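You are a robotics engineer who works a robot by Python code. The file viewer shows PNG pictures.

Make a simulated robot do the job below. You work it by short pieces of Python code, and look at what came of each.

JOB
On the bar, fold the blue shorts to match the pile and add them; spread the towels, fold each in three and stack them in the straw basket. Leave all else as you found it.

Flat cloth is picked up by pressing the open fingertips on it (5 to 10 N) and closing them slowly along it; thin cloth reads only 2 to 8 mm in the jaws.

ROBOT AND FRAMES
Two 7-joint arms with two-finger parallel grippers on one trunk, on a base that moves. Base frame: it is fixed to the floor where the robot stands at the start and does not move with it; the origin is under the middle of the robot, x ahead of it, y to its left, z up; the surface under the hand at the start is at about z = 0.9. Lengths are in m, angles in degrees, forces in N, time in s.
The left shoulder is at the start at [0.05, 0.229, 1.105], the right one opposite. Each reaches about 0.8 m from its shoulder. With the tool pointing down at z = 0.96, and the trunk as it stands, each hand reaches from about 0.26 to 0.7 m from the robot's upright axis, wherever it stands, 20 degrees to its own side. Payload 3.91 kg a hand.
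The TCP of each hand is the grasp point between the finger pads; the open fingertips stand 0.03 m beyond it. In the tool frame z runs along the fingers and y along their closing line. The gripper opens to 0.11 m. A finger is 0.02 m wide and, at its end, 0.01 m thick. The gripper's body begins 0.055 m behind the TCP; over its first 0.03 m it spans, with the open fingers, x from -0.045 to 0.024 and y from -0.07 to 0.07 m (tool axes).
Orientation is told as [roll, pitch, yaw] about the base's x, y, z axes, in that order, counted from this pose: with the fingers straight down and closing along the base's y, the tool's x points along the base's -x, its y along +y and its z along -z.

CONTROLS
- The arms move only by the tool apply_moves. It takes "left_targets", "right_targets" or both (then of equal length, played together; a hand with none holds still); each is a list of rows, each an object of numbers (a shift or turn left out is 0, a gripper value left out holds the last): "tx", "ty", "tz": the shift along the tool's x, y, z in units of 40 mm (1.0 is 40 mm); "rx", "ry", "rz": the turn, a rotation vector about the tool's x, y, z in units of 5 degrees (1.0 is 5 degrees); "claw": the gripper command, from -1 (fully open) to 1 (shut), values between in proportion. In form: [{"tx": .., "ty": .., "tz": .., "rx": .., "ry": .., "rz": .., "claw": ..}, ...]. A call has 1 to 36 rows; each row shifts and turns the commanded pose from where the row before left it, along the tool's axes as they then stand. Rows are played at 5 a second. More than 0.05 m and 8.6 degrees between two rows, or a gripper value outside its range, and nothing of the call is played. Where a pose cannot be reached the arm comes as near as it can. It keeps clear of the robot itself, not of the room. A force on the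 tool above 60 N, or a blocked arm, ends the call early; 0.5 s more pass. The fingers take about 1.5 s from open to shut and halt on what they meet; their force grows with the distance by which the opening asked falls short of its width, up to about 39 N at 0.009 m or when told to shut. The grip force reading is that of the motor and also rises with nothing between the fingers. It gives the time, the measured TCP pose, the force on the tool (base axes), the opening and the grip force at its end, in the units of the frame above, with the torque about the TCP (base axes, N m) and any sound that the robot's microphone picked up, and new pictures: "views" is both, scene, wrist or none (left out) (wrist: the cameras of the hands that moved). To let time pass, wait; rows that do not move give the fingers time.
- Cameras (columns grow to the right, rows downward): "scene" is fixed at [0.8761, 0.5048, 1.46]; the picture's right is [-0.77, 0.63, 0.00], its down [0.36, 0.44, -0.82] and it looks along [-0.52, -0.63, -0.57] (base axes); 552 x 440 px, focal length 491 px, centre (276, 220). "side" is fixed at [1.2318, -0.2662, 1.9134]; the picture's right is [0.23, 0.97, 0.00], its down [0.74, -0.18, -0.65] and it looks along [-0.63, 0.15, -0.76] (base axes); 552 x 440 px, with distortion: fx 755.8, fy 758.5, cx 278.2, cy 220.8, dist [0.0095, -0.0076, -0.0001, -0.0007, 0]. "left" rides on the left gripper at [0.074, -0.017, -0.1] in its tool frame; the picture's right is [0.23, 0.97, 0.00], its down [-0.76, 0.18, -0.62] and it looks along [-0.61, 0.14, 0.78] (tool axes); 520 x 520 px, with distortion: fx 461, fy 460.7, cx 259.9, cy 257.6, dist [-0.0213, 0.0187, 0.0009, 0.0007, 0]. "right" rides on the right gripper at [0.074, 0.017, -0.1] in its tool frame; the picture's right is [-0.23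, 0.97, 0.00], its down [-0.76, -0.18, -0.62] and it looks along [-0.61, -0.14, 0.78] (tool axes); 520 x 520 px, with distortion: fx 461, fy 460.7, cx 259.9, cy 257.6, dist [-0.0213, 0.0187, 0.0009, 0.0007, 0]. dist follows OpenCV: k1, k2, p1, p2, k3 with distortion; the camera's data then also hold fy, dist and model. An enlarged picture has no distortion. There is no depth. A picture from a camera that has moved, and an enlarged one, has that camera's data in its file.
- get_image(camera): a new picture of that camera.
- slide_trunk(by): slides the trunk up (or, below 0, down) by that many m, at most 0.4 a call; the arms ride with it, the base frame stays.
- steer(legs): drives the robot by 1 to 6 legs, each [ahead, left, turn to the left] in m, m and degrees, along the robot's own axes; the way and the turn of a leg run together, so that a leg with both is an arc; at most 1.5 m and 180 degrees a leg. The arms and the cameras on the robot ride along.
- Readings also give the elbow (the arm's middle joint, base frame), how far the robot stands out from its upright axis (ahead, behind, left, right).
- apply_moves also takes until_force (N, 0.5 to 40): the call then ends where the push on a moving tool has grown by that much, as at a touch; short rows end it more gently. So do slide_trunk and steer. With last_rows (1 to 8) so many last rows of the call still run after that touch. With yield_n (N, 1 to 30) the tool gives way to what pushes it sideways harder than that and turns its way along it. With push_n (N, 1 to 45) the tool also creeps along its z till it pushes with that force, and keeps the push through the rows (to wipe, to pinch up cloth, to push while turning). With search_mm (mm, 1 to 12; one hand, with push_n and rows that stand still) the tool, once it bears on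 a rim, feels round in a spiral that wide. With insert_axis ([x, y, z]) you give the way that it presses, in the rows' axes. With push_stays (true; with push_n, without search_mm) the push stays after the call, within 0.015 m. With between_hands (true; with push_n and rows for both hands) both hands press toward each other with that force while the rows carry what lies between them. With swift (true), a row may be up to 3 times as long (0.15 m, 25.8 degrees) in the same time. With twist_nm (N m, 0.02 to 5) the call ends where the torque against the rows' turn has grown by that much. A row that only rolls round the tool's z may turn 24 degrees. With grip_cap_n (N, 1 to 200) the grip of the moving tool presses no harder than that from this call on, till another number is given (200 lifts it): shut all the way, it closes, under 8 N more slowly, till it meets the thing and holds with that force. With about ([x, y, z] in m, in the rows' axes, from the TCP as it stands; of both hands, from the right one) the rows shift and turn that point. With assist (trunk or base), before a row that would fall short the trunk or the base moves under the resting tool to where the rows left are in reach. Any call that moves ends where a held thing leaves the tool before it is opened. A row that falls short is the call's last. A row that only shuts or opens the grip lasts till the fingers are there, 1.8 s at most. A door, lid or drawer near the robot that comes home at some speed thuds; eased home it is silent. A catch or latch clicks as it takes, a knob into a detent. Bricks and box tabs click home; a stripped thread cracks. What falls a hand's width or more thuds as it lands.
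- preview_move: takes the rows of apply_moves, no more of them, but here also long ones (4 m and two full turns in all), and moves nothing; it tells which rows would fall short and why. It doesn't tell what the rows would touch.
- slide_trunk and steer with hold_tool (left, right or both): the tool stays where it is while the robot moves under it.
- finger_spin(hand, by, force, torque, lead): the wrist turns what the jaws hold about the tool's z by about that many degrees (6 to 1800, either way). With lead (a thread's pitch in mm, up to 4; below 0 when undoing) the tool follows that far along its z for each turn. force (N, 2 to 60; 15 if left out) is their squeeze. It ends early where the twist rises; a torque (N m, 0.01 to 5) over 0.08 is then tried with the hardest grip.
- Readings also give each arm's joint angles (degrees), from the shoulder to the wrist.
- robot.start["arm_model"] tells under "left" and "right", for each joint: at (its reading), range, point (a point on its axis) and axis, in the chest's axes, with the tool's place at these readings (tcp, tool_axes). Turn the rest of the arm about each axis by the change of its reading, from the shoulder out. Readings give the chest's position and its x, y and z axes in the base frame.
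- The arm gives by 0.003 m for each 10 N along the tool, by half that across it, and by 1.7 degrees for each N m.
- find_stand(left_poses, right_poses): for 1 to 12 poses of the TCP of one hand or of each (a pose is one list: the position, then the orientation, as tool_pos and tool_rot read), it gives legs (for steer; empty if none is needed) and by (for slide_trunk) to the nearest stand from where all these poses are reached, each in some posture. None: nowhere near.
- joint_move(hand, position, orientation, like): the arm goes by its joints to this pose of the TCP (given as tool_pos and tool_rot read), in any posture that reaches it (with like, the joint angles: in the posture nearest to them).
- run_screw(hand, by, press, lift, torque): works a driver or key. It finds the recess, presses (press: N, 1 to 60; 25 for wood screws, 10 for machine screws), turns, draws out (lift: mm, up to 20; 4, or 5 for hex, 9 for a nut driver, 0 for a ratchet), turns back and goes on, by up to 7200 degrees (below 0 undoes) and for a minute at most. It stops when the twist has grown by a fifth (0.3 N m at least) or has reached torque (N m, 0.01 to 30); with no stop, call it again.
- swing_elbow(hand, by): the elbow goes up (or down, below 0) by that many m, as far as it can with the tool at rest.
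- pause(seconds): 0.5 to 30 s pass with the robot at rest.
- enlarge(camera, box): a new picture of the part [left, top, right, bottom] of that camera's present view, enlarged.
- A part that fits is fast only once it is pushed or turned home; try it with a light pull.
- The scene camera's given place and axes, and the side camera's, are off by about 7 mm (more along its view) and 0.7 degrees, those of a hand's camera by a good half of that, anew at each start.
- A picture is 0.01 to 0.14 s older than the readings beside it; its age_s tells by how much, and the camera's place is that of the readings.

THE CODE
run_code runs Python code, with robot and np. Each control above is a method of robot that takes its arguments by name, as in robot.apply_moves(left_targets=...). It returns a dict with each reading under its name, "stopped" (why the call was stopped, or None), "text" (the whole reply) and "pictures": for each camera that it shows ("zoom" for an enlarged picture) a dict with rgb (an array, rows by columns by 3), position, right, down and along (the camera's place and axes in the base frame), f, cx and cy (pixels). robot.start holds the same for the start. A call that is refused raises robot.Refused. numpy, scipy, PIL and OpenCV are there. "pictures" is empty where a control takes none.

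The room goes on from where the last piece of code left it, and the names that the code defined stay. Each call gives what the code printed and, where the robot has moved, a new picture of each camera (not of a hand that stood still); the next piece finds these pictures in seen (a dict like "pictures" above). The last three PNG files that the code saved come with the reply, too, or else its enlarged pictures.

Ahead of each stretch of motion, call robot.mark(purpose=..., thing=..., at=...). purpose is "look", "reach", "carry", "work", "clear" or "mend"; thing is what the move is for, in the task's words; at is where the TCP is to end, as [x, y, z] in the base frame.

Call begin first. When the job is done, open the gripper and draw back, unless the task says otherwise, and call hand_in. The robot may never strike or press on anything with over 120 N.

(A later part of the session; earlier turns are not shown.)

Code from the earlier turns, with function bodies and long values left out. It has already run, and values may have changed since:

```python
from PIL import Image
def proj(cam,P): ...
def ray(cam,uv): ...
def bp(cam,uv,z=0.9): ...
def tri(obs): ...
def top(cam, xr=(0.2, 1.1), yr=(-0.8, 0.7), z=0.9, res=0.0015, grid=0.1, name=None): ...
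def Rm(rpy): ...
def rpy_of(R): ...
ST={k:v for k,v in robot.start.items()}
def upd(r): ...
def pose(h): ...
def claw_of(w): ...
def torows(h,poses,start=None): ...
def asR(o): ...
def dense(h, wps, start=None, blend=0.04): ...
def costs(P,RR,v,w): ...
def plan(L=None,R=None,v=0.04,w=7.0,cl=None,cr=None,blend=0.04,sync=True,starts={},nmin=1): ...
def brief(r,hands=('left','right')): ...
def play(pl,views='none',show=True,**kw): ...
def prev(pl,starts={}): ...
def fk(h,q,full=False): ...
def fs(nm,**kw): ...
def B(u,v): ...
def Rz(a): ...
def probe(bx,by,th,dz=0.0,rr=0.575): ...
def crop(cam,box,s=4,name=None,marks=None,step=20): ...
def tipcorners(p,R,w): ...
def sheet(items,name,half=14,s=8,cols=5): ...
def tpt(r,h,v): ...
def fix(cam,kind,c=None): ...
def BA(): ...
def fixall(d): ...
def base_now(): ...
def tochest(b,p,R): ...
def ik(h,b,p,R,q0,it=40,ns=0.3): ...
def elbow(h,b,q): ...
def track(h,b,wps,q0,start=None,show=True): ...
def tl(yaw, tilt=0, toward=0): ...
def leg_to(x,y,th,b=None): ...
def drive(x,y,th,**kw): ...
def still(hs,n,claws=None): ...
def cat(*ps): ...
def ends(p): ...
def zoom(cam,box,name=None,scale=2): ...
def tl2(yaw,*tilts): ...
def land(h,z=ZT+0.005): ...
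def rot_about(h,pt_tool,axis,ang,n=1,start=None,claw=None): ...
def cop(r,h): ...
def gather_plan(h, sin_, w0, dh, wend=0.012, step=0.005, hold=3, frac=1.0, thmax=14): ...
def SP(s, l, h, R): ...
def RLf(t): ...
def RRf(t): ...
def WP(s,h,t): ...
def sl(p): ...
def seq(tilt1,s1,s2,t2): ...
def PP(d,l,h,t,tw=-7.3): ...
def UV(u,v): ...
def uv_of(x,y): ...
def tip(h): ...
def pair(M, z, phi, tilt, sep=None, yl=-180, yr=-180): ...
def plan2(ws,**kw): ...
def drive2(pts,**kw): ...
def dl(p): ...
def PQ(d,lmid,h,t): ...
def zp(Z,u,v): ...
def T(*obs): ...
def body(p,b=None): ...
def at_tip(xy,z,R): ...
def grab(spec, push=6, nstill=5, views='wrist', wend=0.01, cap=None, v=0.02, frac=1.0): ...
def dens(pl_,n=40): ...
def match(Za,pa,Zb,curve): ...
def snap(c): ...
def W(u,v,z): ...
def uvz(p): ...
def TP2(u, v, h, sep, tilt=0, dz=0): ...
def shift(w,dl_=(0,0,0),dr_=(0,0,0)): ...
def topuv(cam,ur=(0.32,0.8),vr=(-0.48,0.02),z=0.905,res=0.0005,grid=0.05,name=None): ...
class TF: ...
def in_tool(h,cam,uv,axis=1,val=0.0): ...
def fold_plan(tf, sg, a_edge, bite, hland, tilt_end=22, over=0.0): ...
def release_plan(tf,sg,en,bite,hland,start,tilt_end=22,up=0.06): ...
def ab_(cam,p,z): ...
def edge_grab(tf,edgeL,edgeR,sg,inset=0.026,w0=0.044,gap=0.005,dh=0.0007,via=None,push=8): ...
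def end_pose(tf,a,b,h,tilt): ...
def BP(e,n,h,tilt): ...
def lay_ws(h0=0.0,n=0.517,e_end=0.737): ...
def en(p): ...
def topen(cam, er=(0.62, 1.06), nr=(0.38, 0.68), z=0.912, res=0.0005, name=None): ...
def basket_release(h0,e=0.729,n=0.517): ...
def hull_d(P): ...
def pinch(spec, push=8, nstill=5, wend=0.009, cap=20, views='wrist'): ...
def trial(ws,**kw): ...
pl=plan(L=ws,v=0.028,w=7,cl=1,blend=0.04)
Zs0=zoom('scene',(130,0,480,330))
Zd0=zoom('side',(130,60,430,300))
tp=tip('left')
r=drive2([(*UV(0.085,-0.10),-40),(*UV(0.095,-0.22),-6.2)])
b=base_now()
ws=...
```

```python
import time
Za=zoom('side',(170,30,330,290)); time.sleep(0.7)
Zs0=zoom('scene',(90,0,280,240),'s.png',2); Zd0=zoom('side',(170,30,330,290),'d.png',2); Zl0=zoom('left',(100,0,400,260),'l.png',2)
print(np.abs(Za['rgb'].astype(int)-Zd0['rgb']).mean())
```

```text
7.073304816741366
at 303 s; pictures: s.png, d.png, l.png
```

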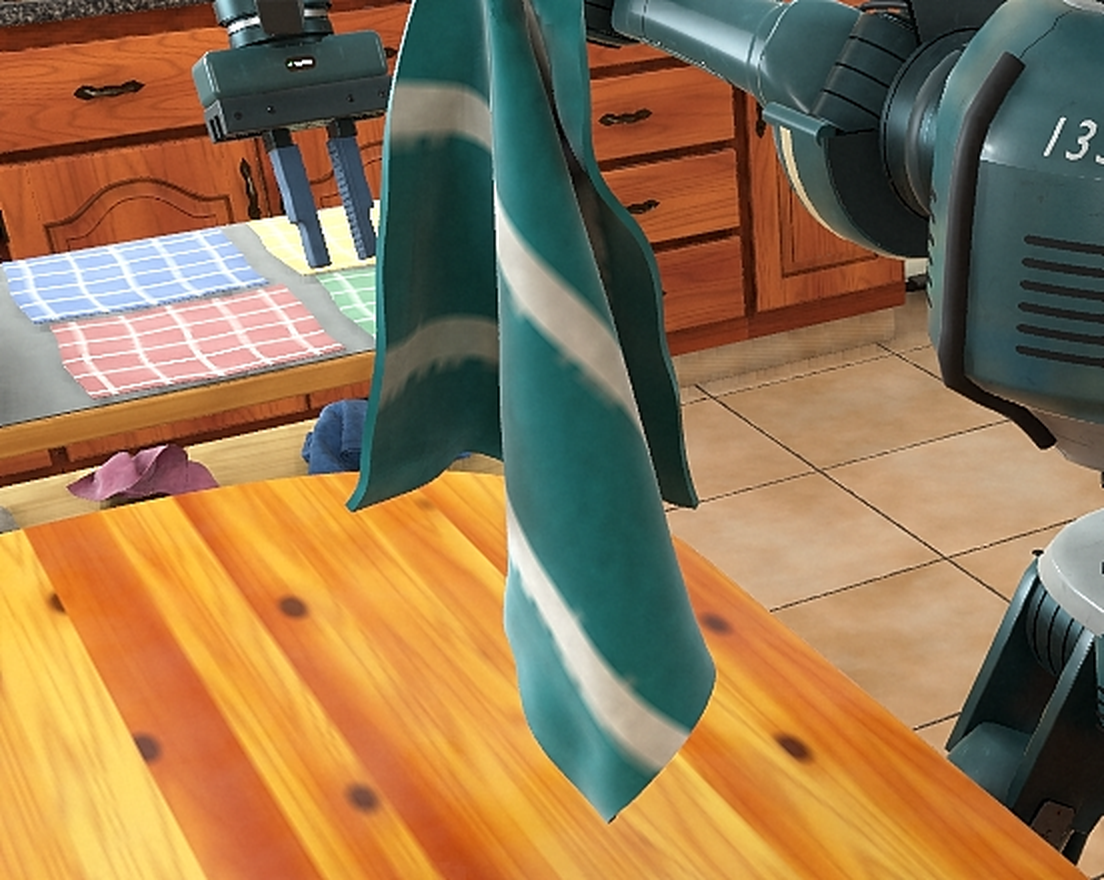

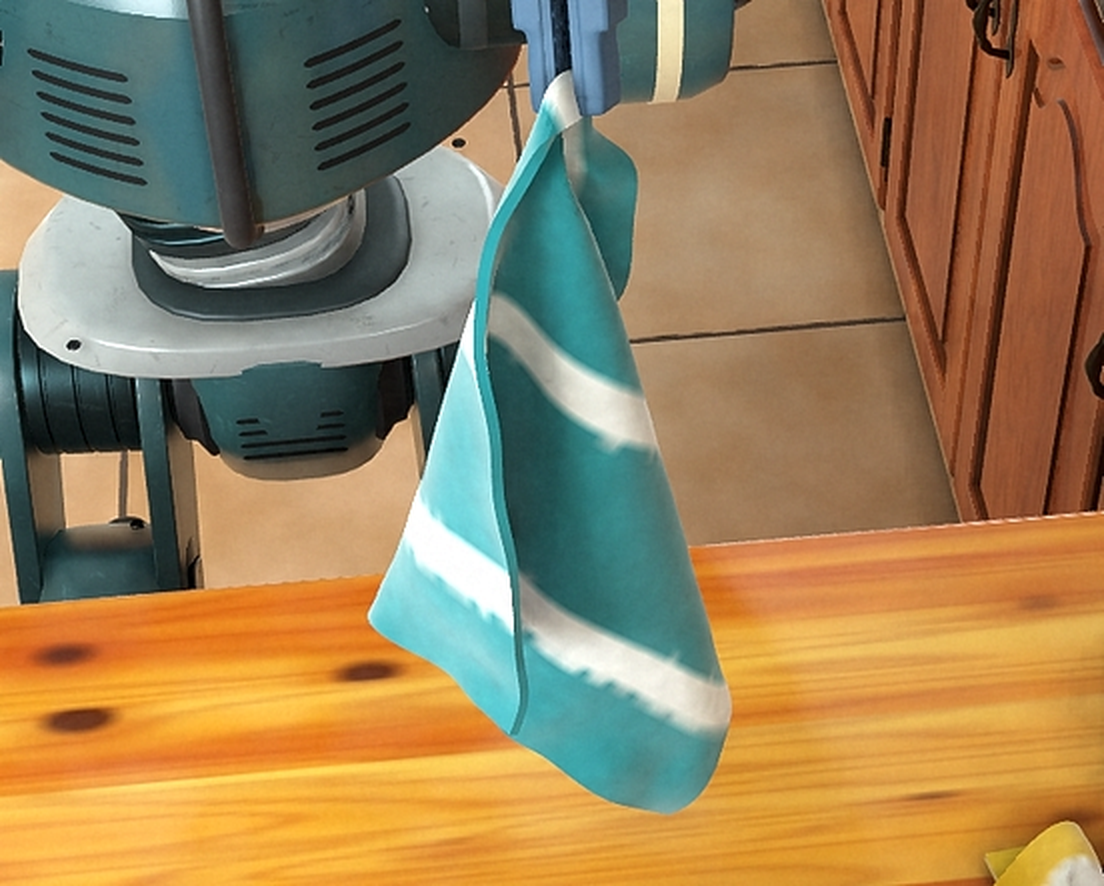

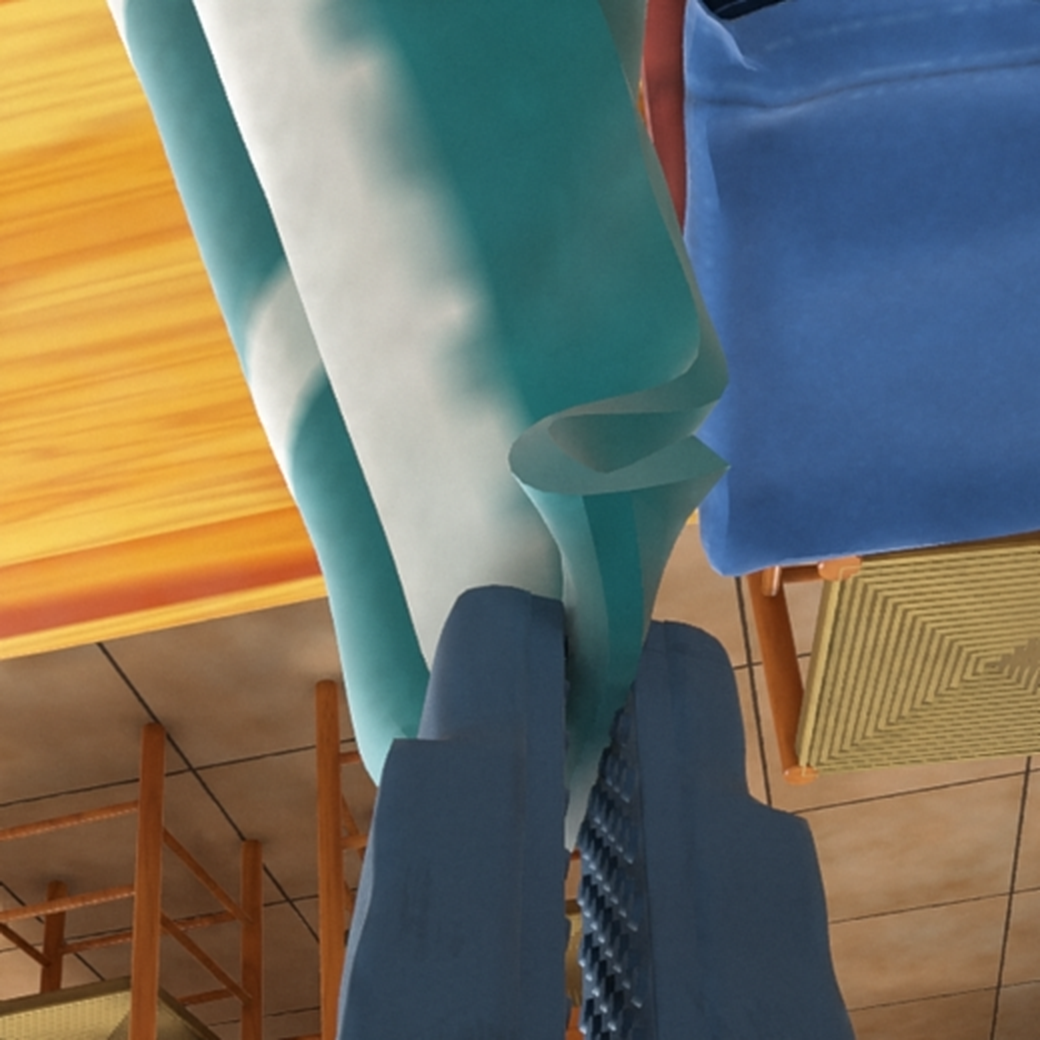

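```python
tp=tip('left')
for nm,s_,d_ in [('D',(352,510),(514,735)),('st3lo',(378,400),(517,630)),('st2lo',(386,142),(485,345))]:
    p,e=T(zp(Zs0,*s_),zp(Zd0,*d_)); print(nm,p,e,np.round(p-tp,3))
for nm,d_,z_ in [('fold',(370,620),1.12),('fold',(370,620),1.10)]:
    print(nm,np.round(bp(*zp(Zd0,*d_),z_)-tp,3))
Zs0=zoom('scene',(90,0,280,240),'s.png',2); Zd0=zoom('side',(170,30,330,290),'d.png',2)
```

```text
D [ 0.6164 -0.1765  1.1378] 0.8 [ 0.092 -0.049 -0.222]
st3lo [ 0.6005 -0.1703  1.1824] 2.5 [ 0.076 -0.042 -0.178]
st2lo [ 0.5716 -0.1702  1.2871] 7.8 [ 0.047 -0.042 -0.073]
fold [ 0.006 -0.092 -0.24 ]
fold [-0.011 -0.091 -0.26 ]
at 306 s; pictures: s.png, d.png
```

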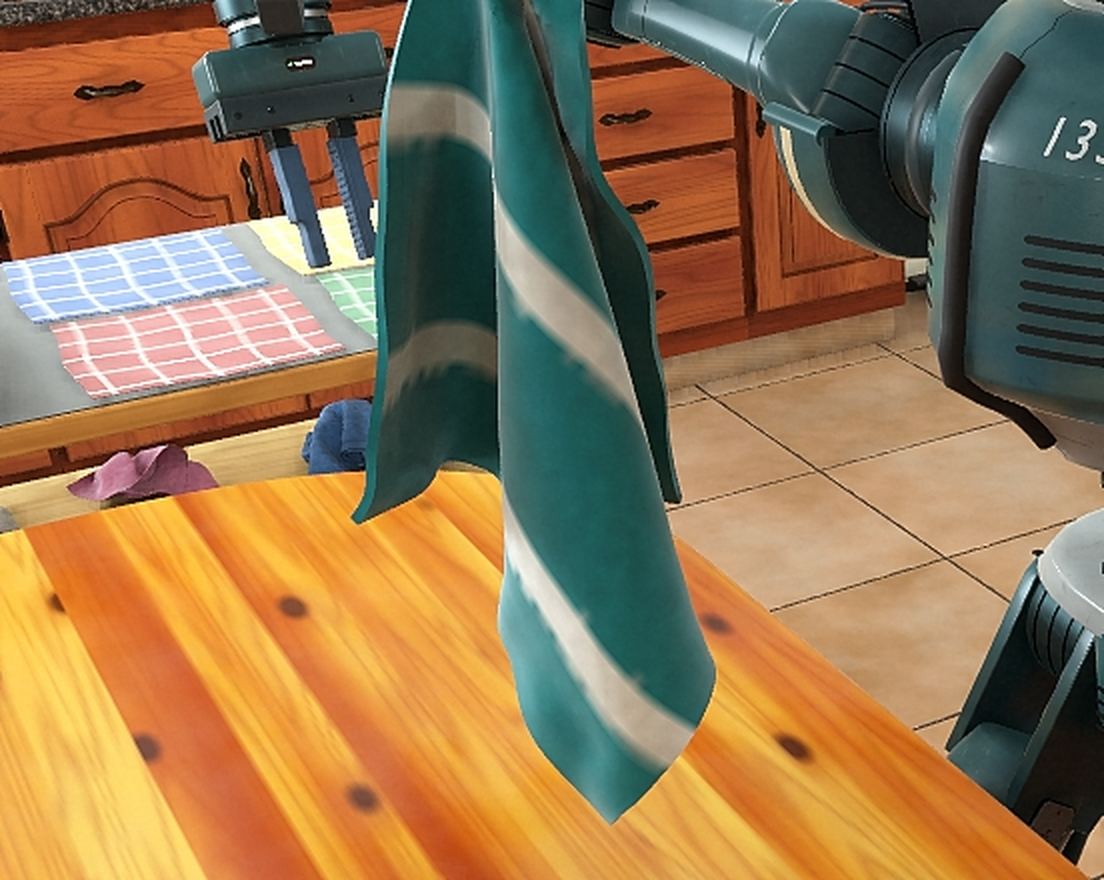

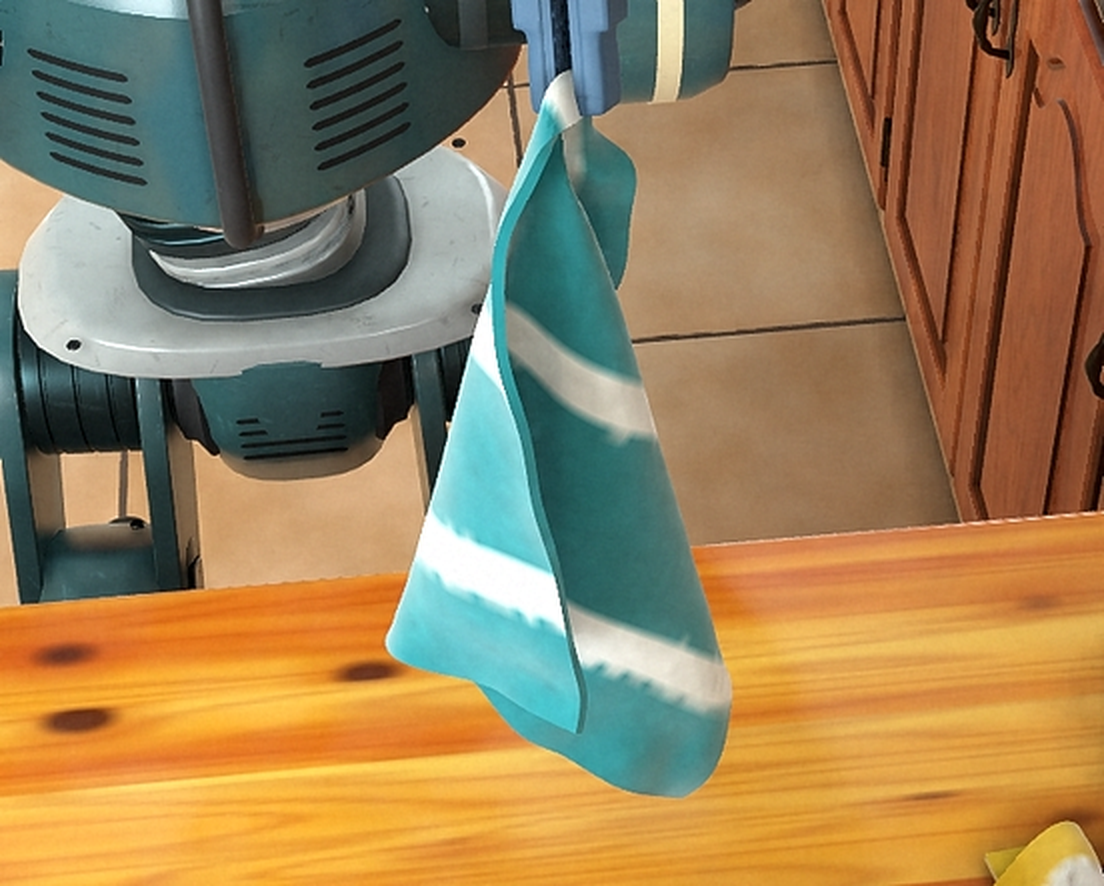

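```python
wl=[at_tip((0.54,-0.125),1.36,tl2(-90,(24,-40))),at_tip((0.555,-0.125),1.36,tl2(-148,(22,-70)))]
wr=[at_tip((0.46,-0.48),1.14,tl2(-92,(45,90))),at_tip((0.485,-0.315),1.185,tl2(-88,(65,92)))]
track('left',base_now(),wl,ST['left_joint angles'],start=pose('left'));track('right',base_now(),wr,ST['right_joint angles'],start=pose('right'))
pl=plan(L=wl,R=wr,v=0.03,w=6.5,cl=1,cr=claw_of(0.05)); r=prev(pl)
if 'short' not in r['text']:
    robot.mark(purpose='reach',thing='teal towel, second corner',at=[0.48,-0.19,1.17])
    r=play(pl,views='wrist')
    time.sleep(1.5)
    Zs0=zoom('scene',(90,0,280,240),'s.png',2); Zd0=zoom('side',(130,30,330,290),'d.png',2); Rc=snap('right'); crop(Rc,(0,0,520,520),2,'r.png')
```

```text
left [ 0.531 -0.117  1.387] [ 19. -15. -93.] q [ 140   32  -89   73  119 -103  -34] err 0.000 0.0 elbow [0.34 0.13 1.38]
  left [ 0.551 -0.114  1.388] [  22.   -4. -149.] q [ 135   28  -88   59  125 -109  -96] err 0.000 0.0 elbow [0.36 0.11 1.37]
  right [ 0.46  -0.501  1.161] [ -2.  45. -93.] q [116  68 -99  99 -38  82 -60] err 0.000 0.0 elbow [ 0.19 -0.75  1.22]
  right [ 0.486 -0.342  1.198] [  0.  65. -88.] q [106  52 -90 102 -26  58 -59] err 0.000 0.0 elbow [ 0.27 -0.71  1.22]
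19 rows: every row is in reach
t=311.8 stopped=None
 left p=[0.5514, -0.1142, 1.3875] r=[21.4, -4.5, -149.0] F=[-0.1, 0.0, -0.4] w=0.0048 g=19.4 j=[132, 28, -81, 60, 121, -111, -95]
 right p=[0.4864, -0.3423, 1.1968] r=[-0.2, 64.8, -88.3] F=[0.7, 0.5, -0.1] w=0.0496 g=0.0 j=[111, 52, -97, 103, -22, 56, -62]
 base [0.0717, -0.2216, -6.3] chest [0.0742, -0.2224, 1.1681]
  > left joints allow a turn about the tool's z of: [80.0, -280.0]
  > right joints allow a turn about the tool's z of: [270.0, -130.0]
  > stops so far: 2, the hardest at 105 N
at 315 s; pictures: scene, right, left, side, s.png, d.png, r.png
```

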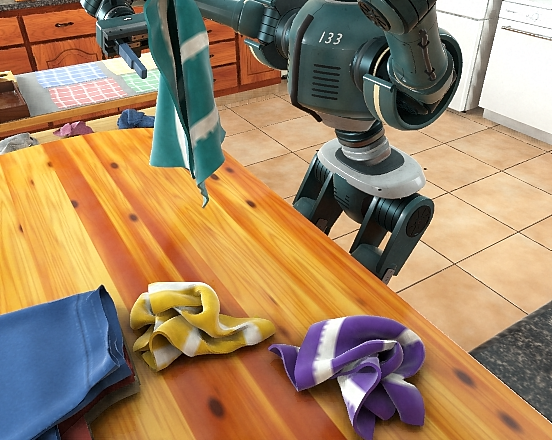

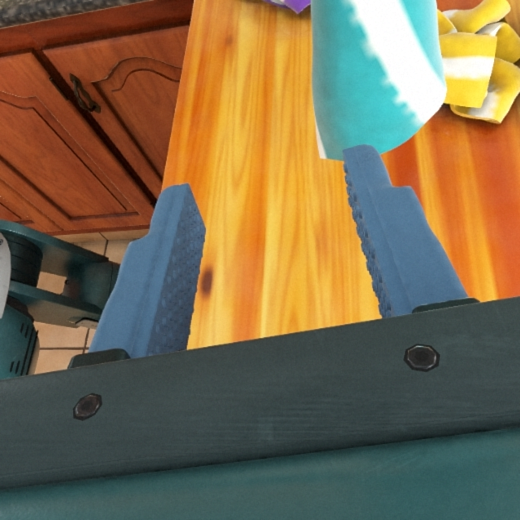

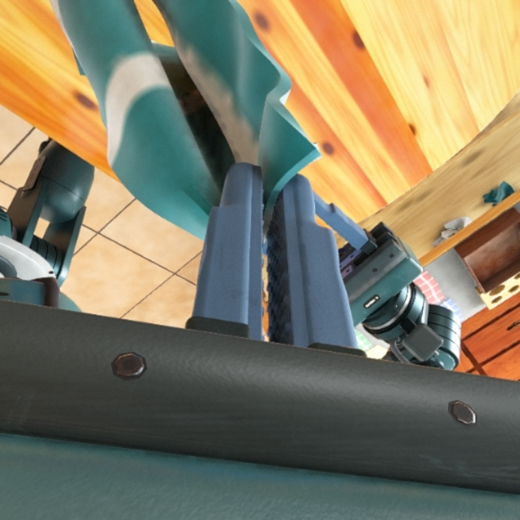

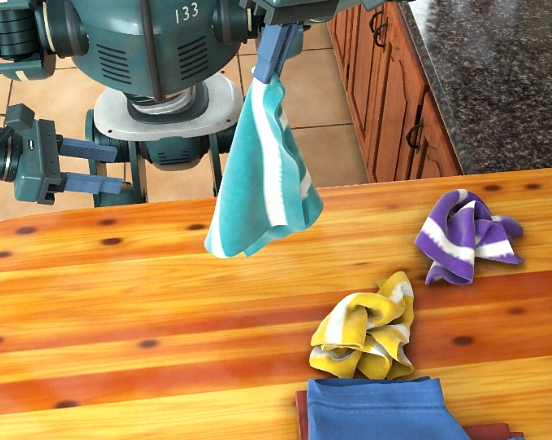

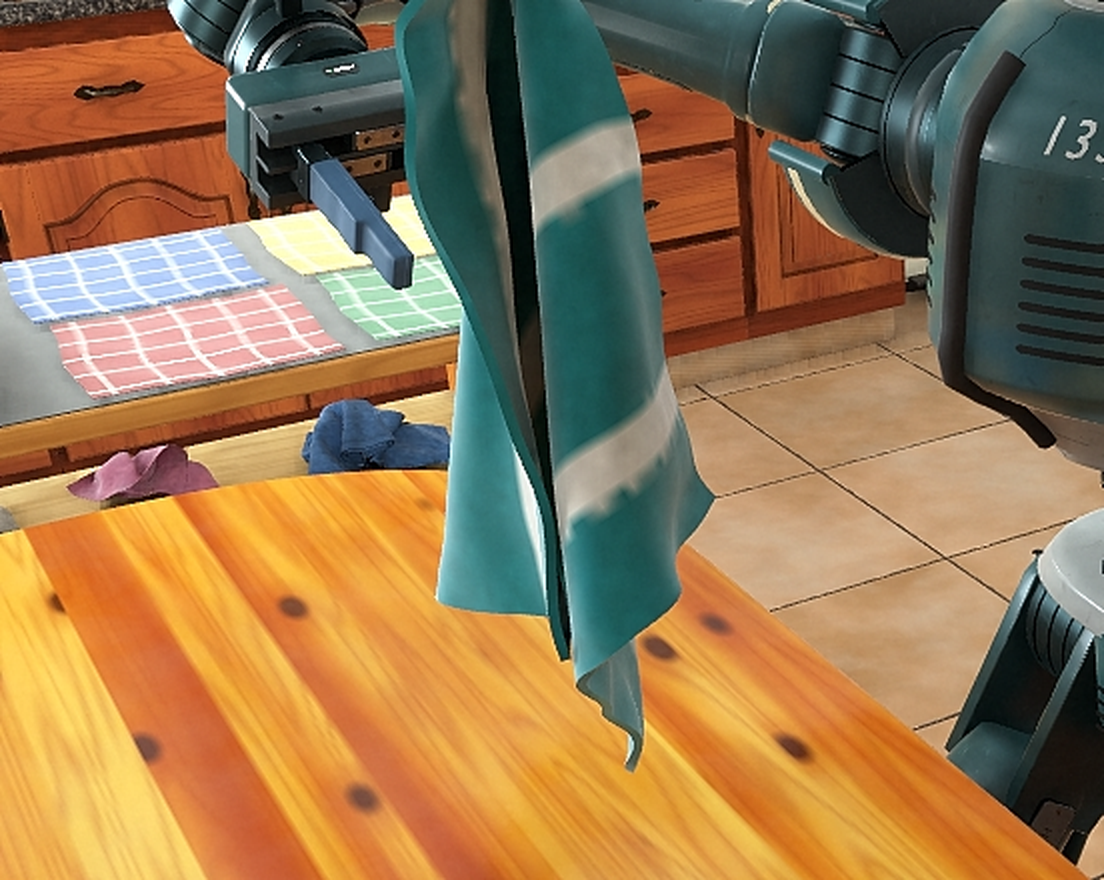

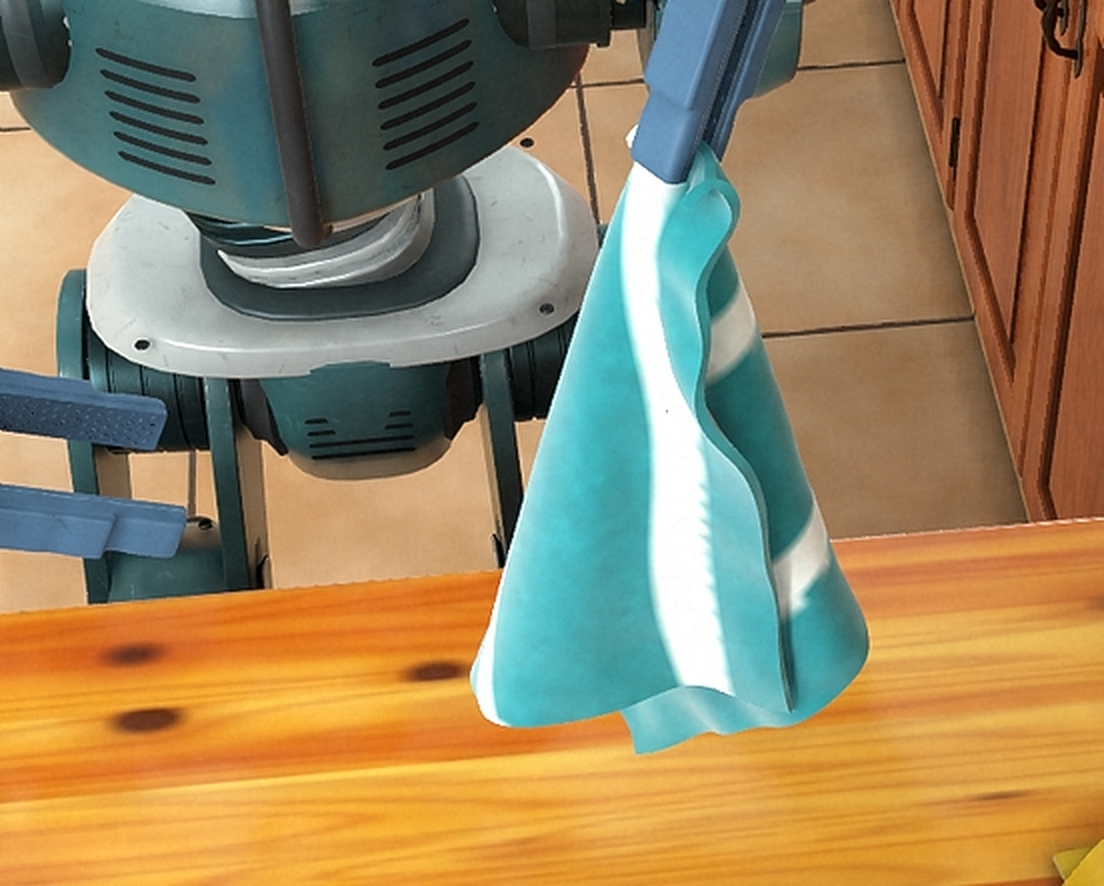

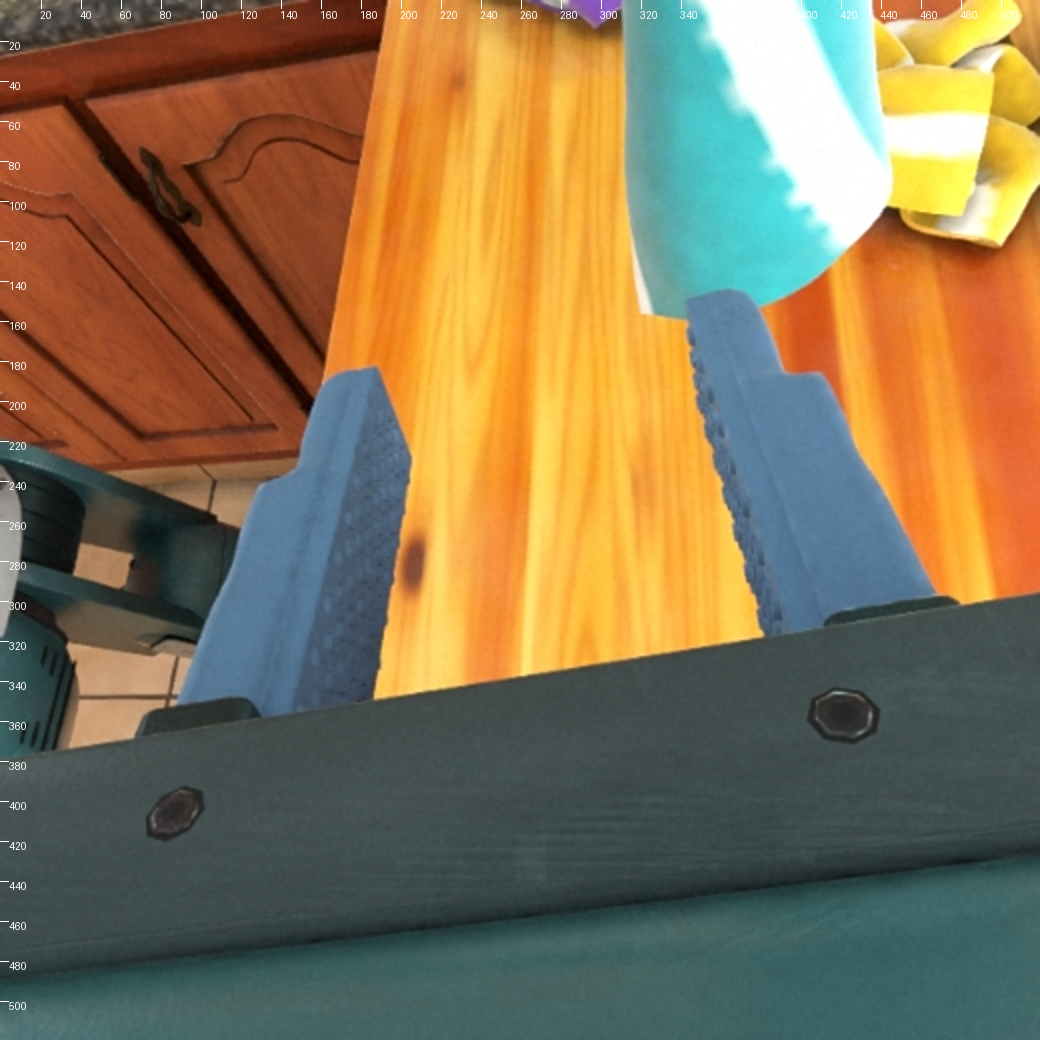

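```python
time.sleep(2)
Zs0=zoom('scene',(90,0,280,240),'s.png',2); Zd0=zoom('side',(130,30,330,290),'d.png',2); Lc=snap('left'); crop(Lc,(0,0,360,300),3,'l.png'); Rc=snap('right')
```

```text
at 317 s; pictures: s.png, d.png, l.png
```

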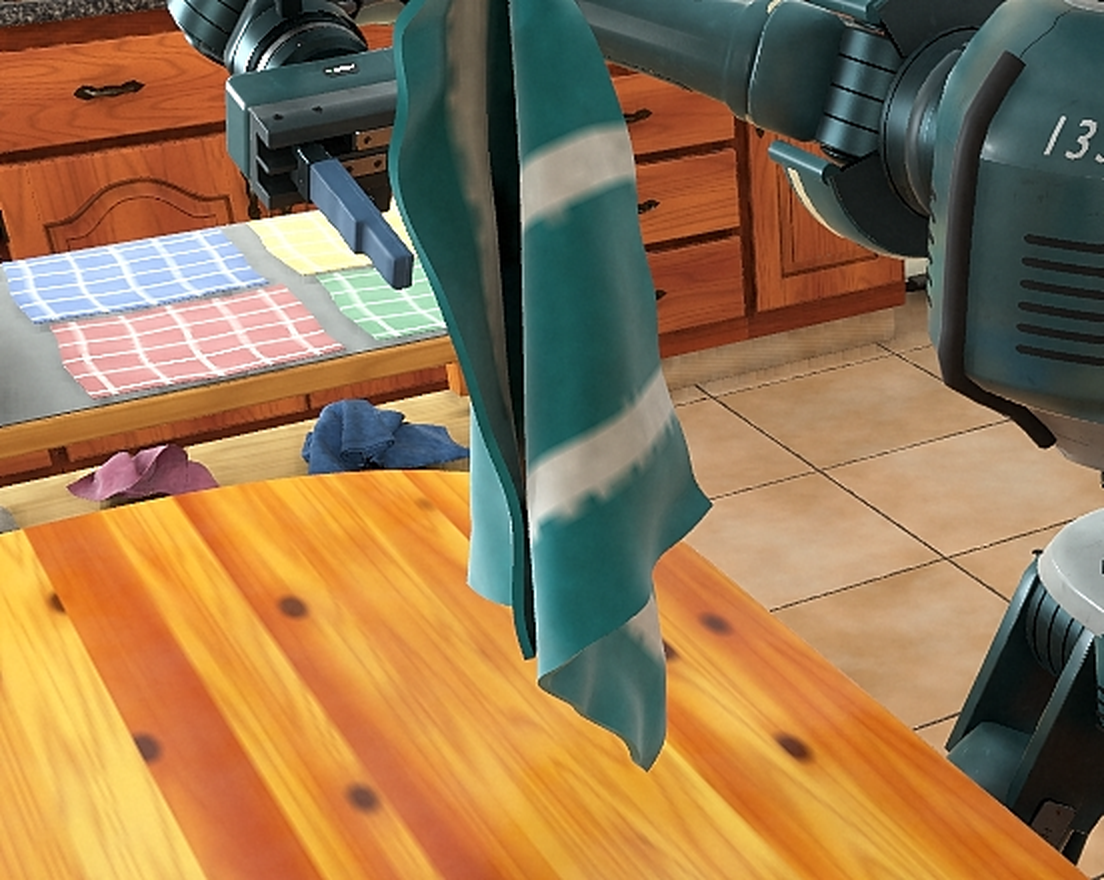

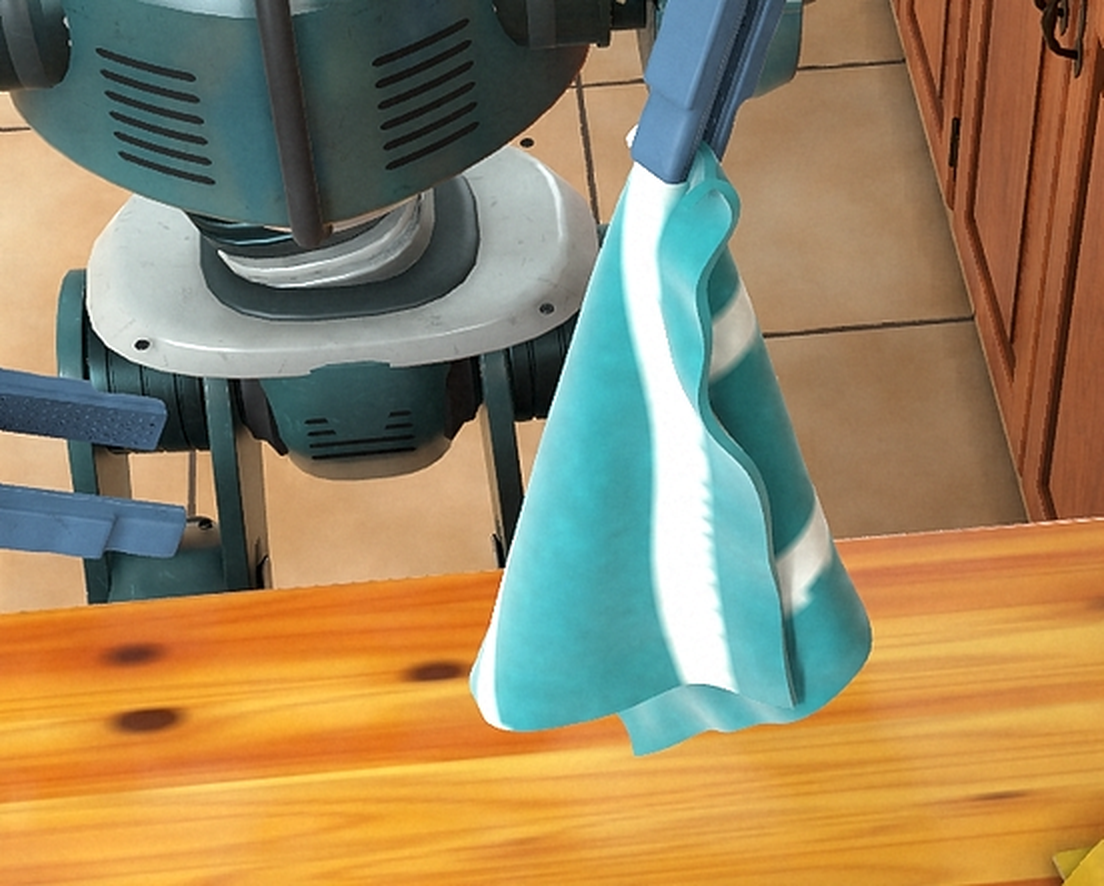

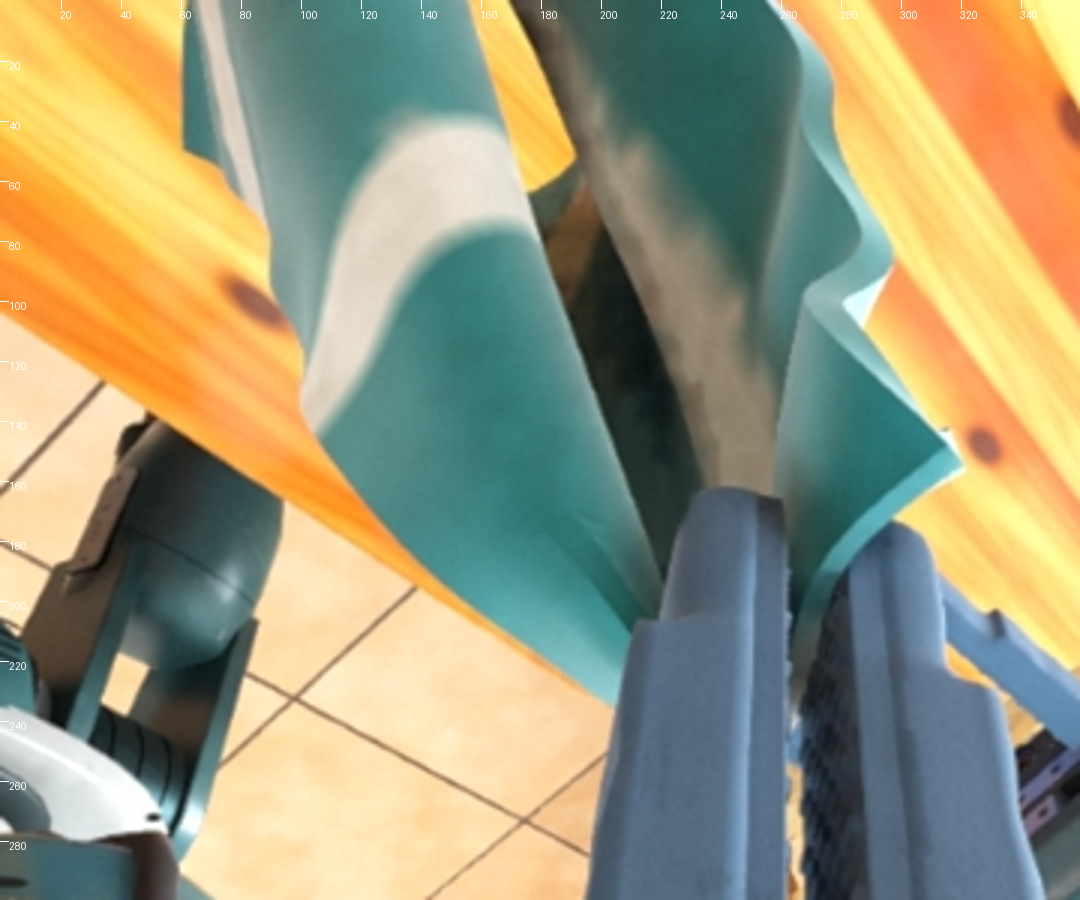

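```python
tp=tip('left'); print(tp)
for nm,o in [('D',[zp(Zs0,711,505),(Lc,(61,50))]),('st2lo',[zp(Zs0,636,178),(Lc,(100,132))]),('B',[zp(Zs0,528,658),zp(Zd0,797,705)]),('C',[zp(Zs0,648,771),zp(Zd0,636,755)]),('foldD',[zp(Zs0,540,682),zp(Zd0,830,695)]),('foldB',[zp(Zs0,468,582),zp(Zd0,503,728)])]:
    p,e=T(*o); print(nm,p,e,np.round(p-tp,3))
```

```text
[ 0.55515929 -0.12471152  1.35965443]
D [ 0.4801 -0.112   1.1224] 0.1 [-0.075  0.013 -0.237]
st2lo [ 0.505  -0.1083  1.2682] 0.9 [-0.05   0.016 -0.091]
B [ 0.591  -0.0841  1.0985] 0.5 [ 0.036  0.041 -0.261]
C [ 0.5111 -0.1373  0.9824] 0.5 [-0.044 -0.013 -0.377]
foldD [ 0.5918 -0.0698  1.097 ] 2.6 [ 0.037  0.055 -0.263]
foldB [ 0.5581 -0.2009  1.076 ] 0.8 [ 0.003 -0.076 -0.284]
at 317 s; pictures: none, as the robot has not moved
```

```python
wl=[at_tip((0.555,-0.125),1.36,tl2(-95,(22,-25)))]
wr=[at_tip((0.50,-0.305),1.168,tl2(-88,(65,92)))]
pl=plan(L=wl,R=wr,v=0.03,w=4.5,cl=1,cr=claw_of(0.055),sync=False); r=prev(pl)
if 'short' not in r['text']:
    r=play(pl,views='none')
    time.sleep(2)
    Zs0=zoom('scene',(90,0,280,240),'s.png',2); Lc=snap('left'); Rc=snap('right'); Zd0=zoom('side',(130,30,330,290),'d.png',2);  crop(Rc,(0,0,520,520),2,'r.png')
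```

```text
13 rows: every row is in reach
t=320.2 stopped=None
 left p=[0.5447, -0.1202, 1.3879] r=[20.9, -7.5, -96.2] F=[-0.3, -0.1, -0.6] w=0.0045 g=18.9 j=[140, 28, -91, 69, 116, -106, -41]
 right p=[0.4994, -0.3322, 1.1804] r=[0.6, 65.2, -87.4] F=[0.8, 0.6, -0.5] w=0.0547 g=0.0 j=[109, 50, -98, 101, -22, 54, -65]
 base [0.0717, -0.2216, -6.3] chest [0.0741, -0.2224, 1.1673]
  > left joints allow a turn about the tool's z of: [130.0, -230.0]
  > right joints allow a turn about the tool's z of: [270.0, -130.0]
  > stops so far: 2, the hardest at 105 N
at 321 s; pictures: scene, right, left, side, s.png, d.png, r.png
```

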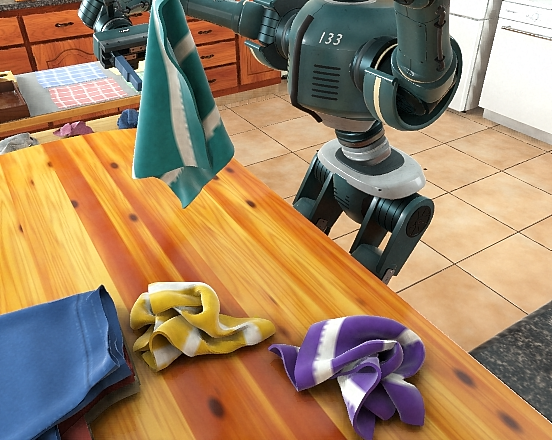

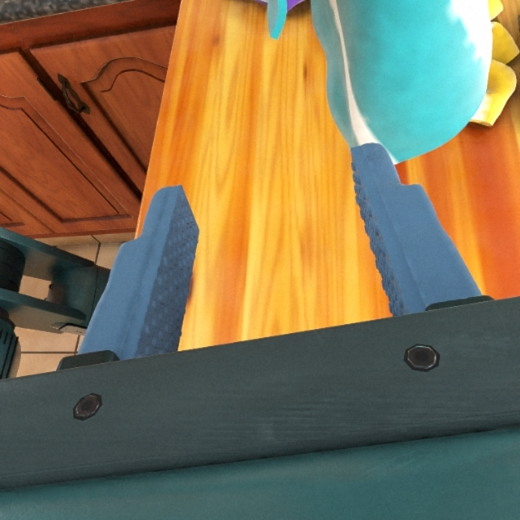

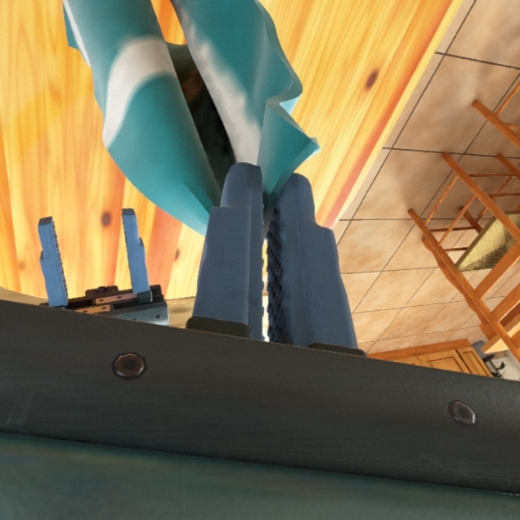

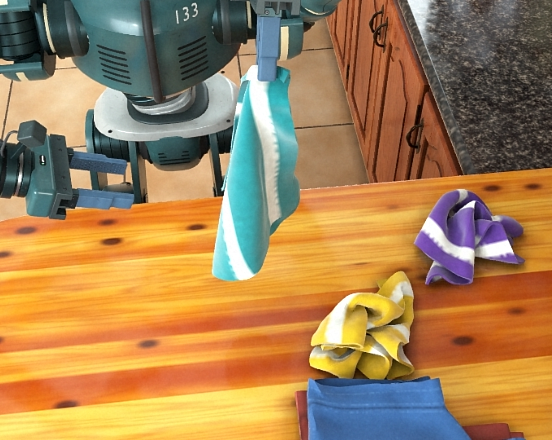

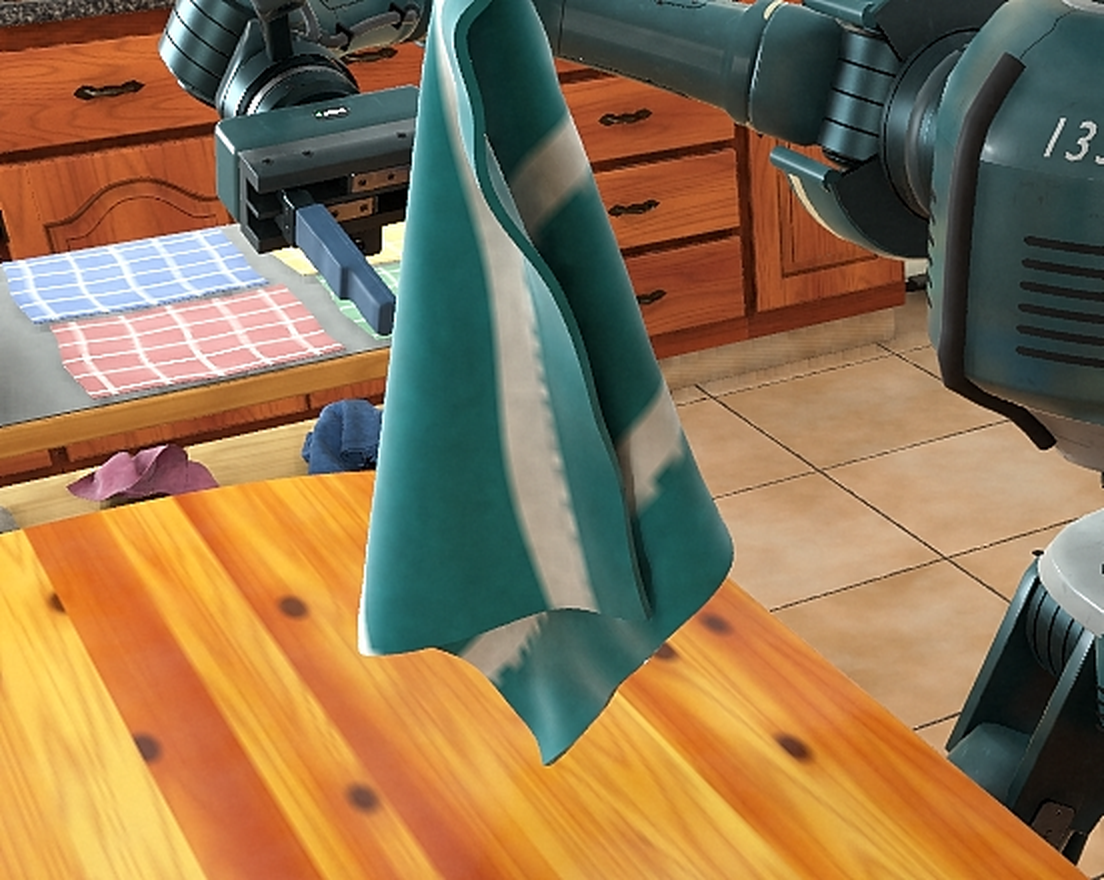

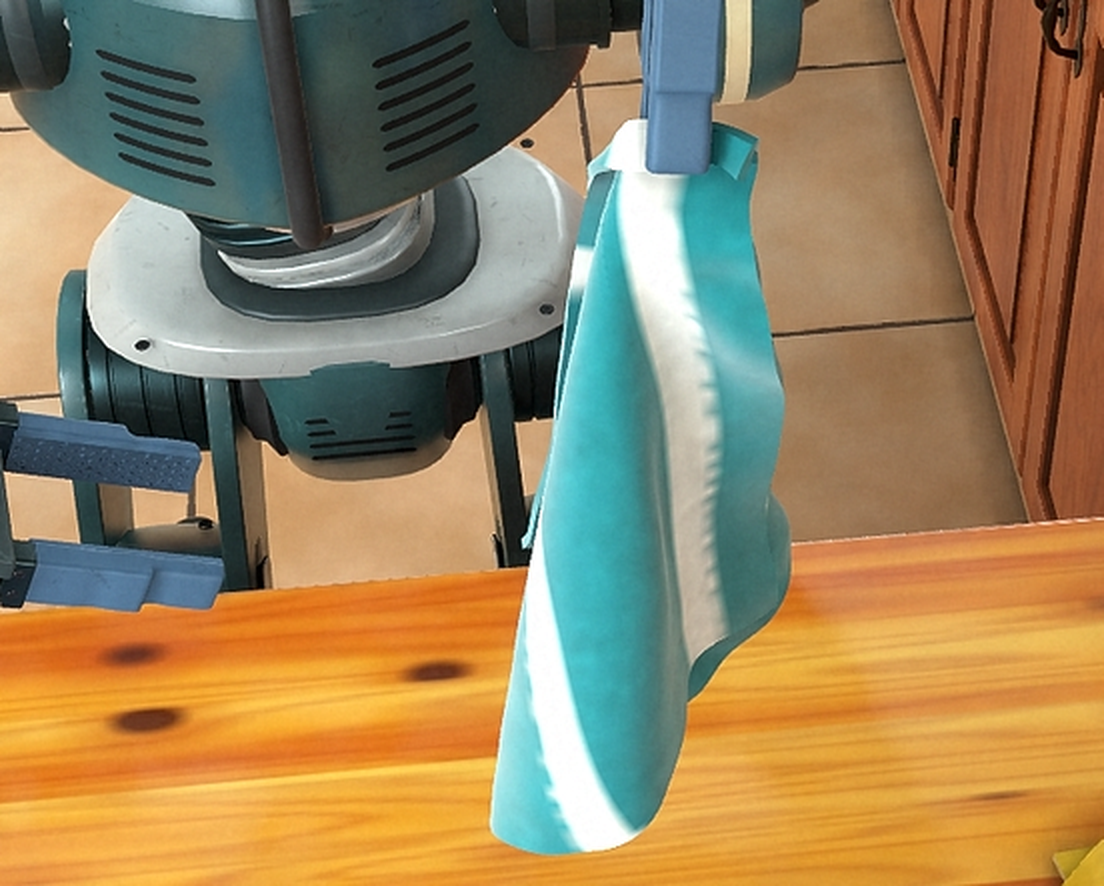

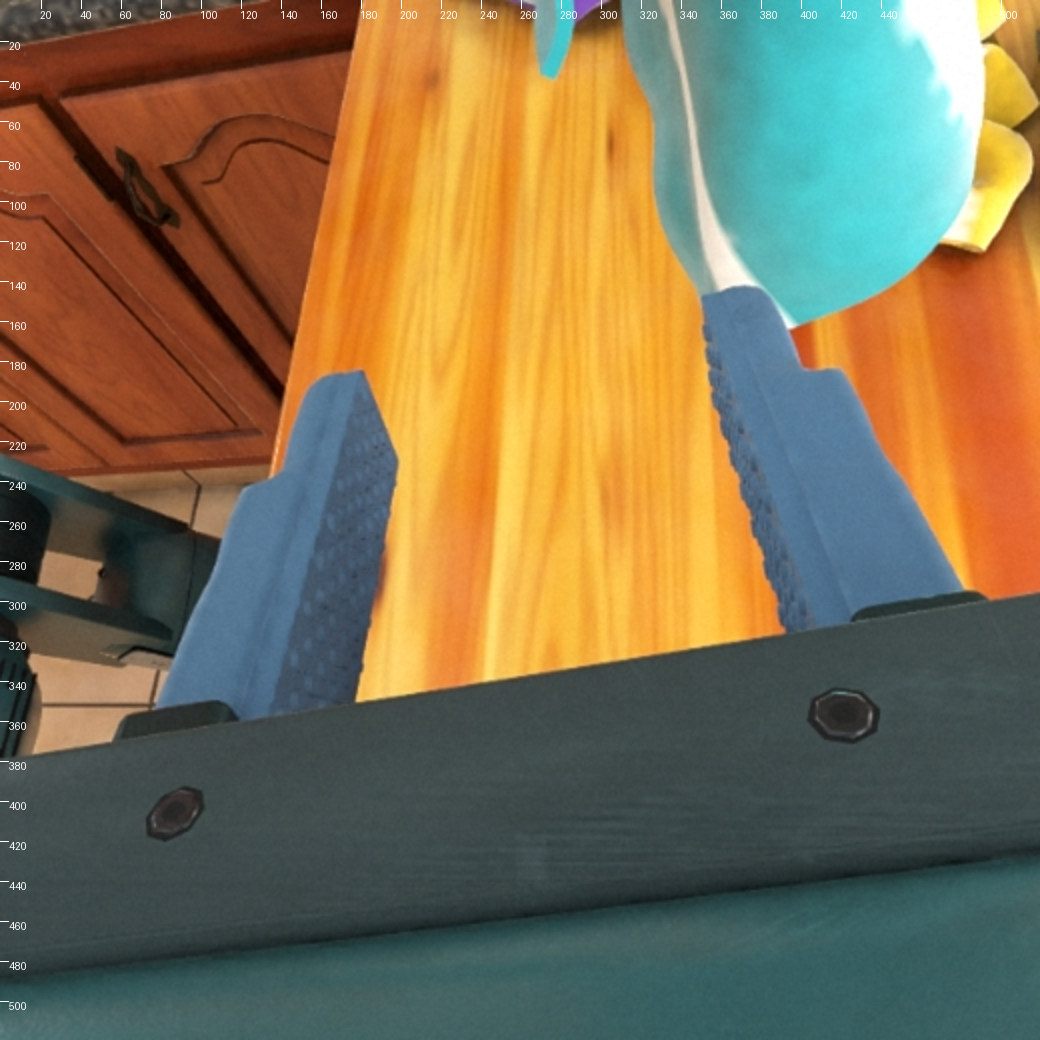

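```python
print(T((Rc,(275,38)),zp(Zd0,526,548)),T((Rc,(275,38)),(Lc,(68,45))))
Lc=snap('left'); Rc=snap('right')
a=crop(Lc,(20,0,220,200),4); b=crop(Rc,(200,0,400,200),4); M=Image.new('RGB',(1600,800)); M.paste(a,(0,0)); M.paste(b,(800,0)); M.save('m.png')
```

```text
(array([ 0.5026, -0.1774,  1.1249]), np.float64(1.6)) (array([ 0.5013, -0.183 ,  1.1308]), np.float64(0.6))
at 321 s; pictures: m.png
```

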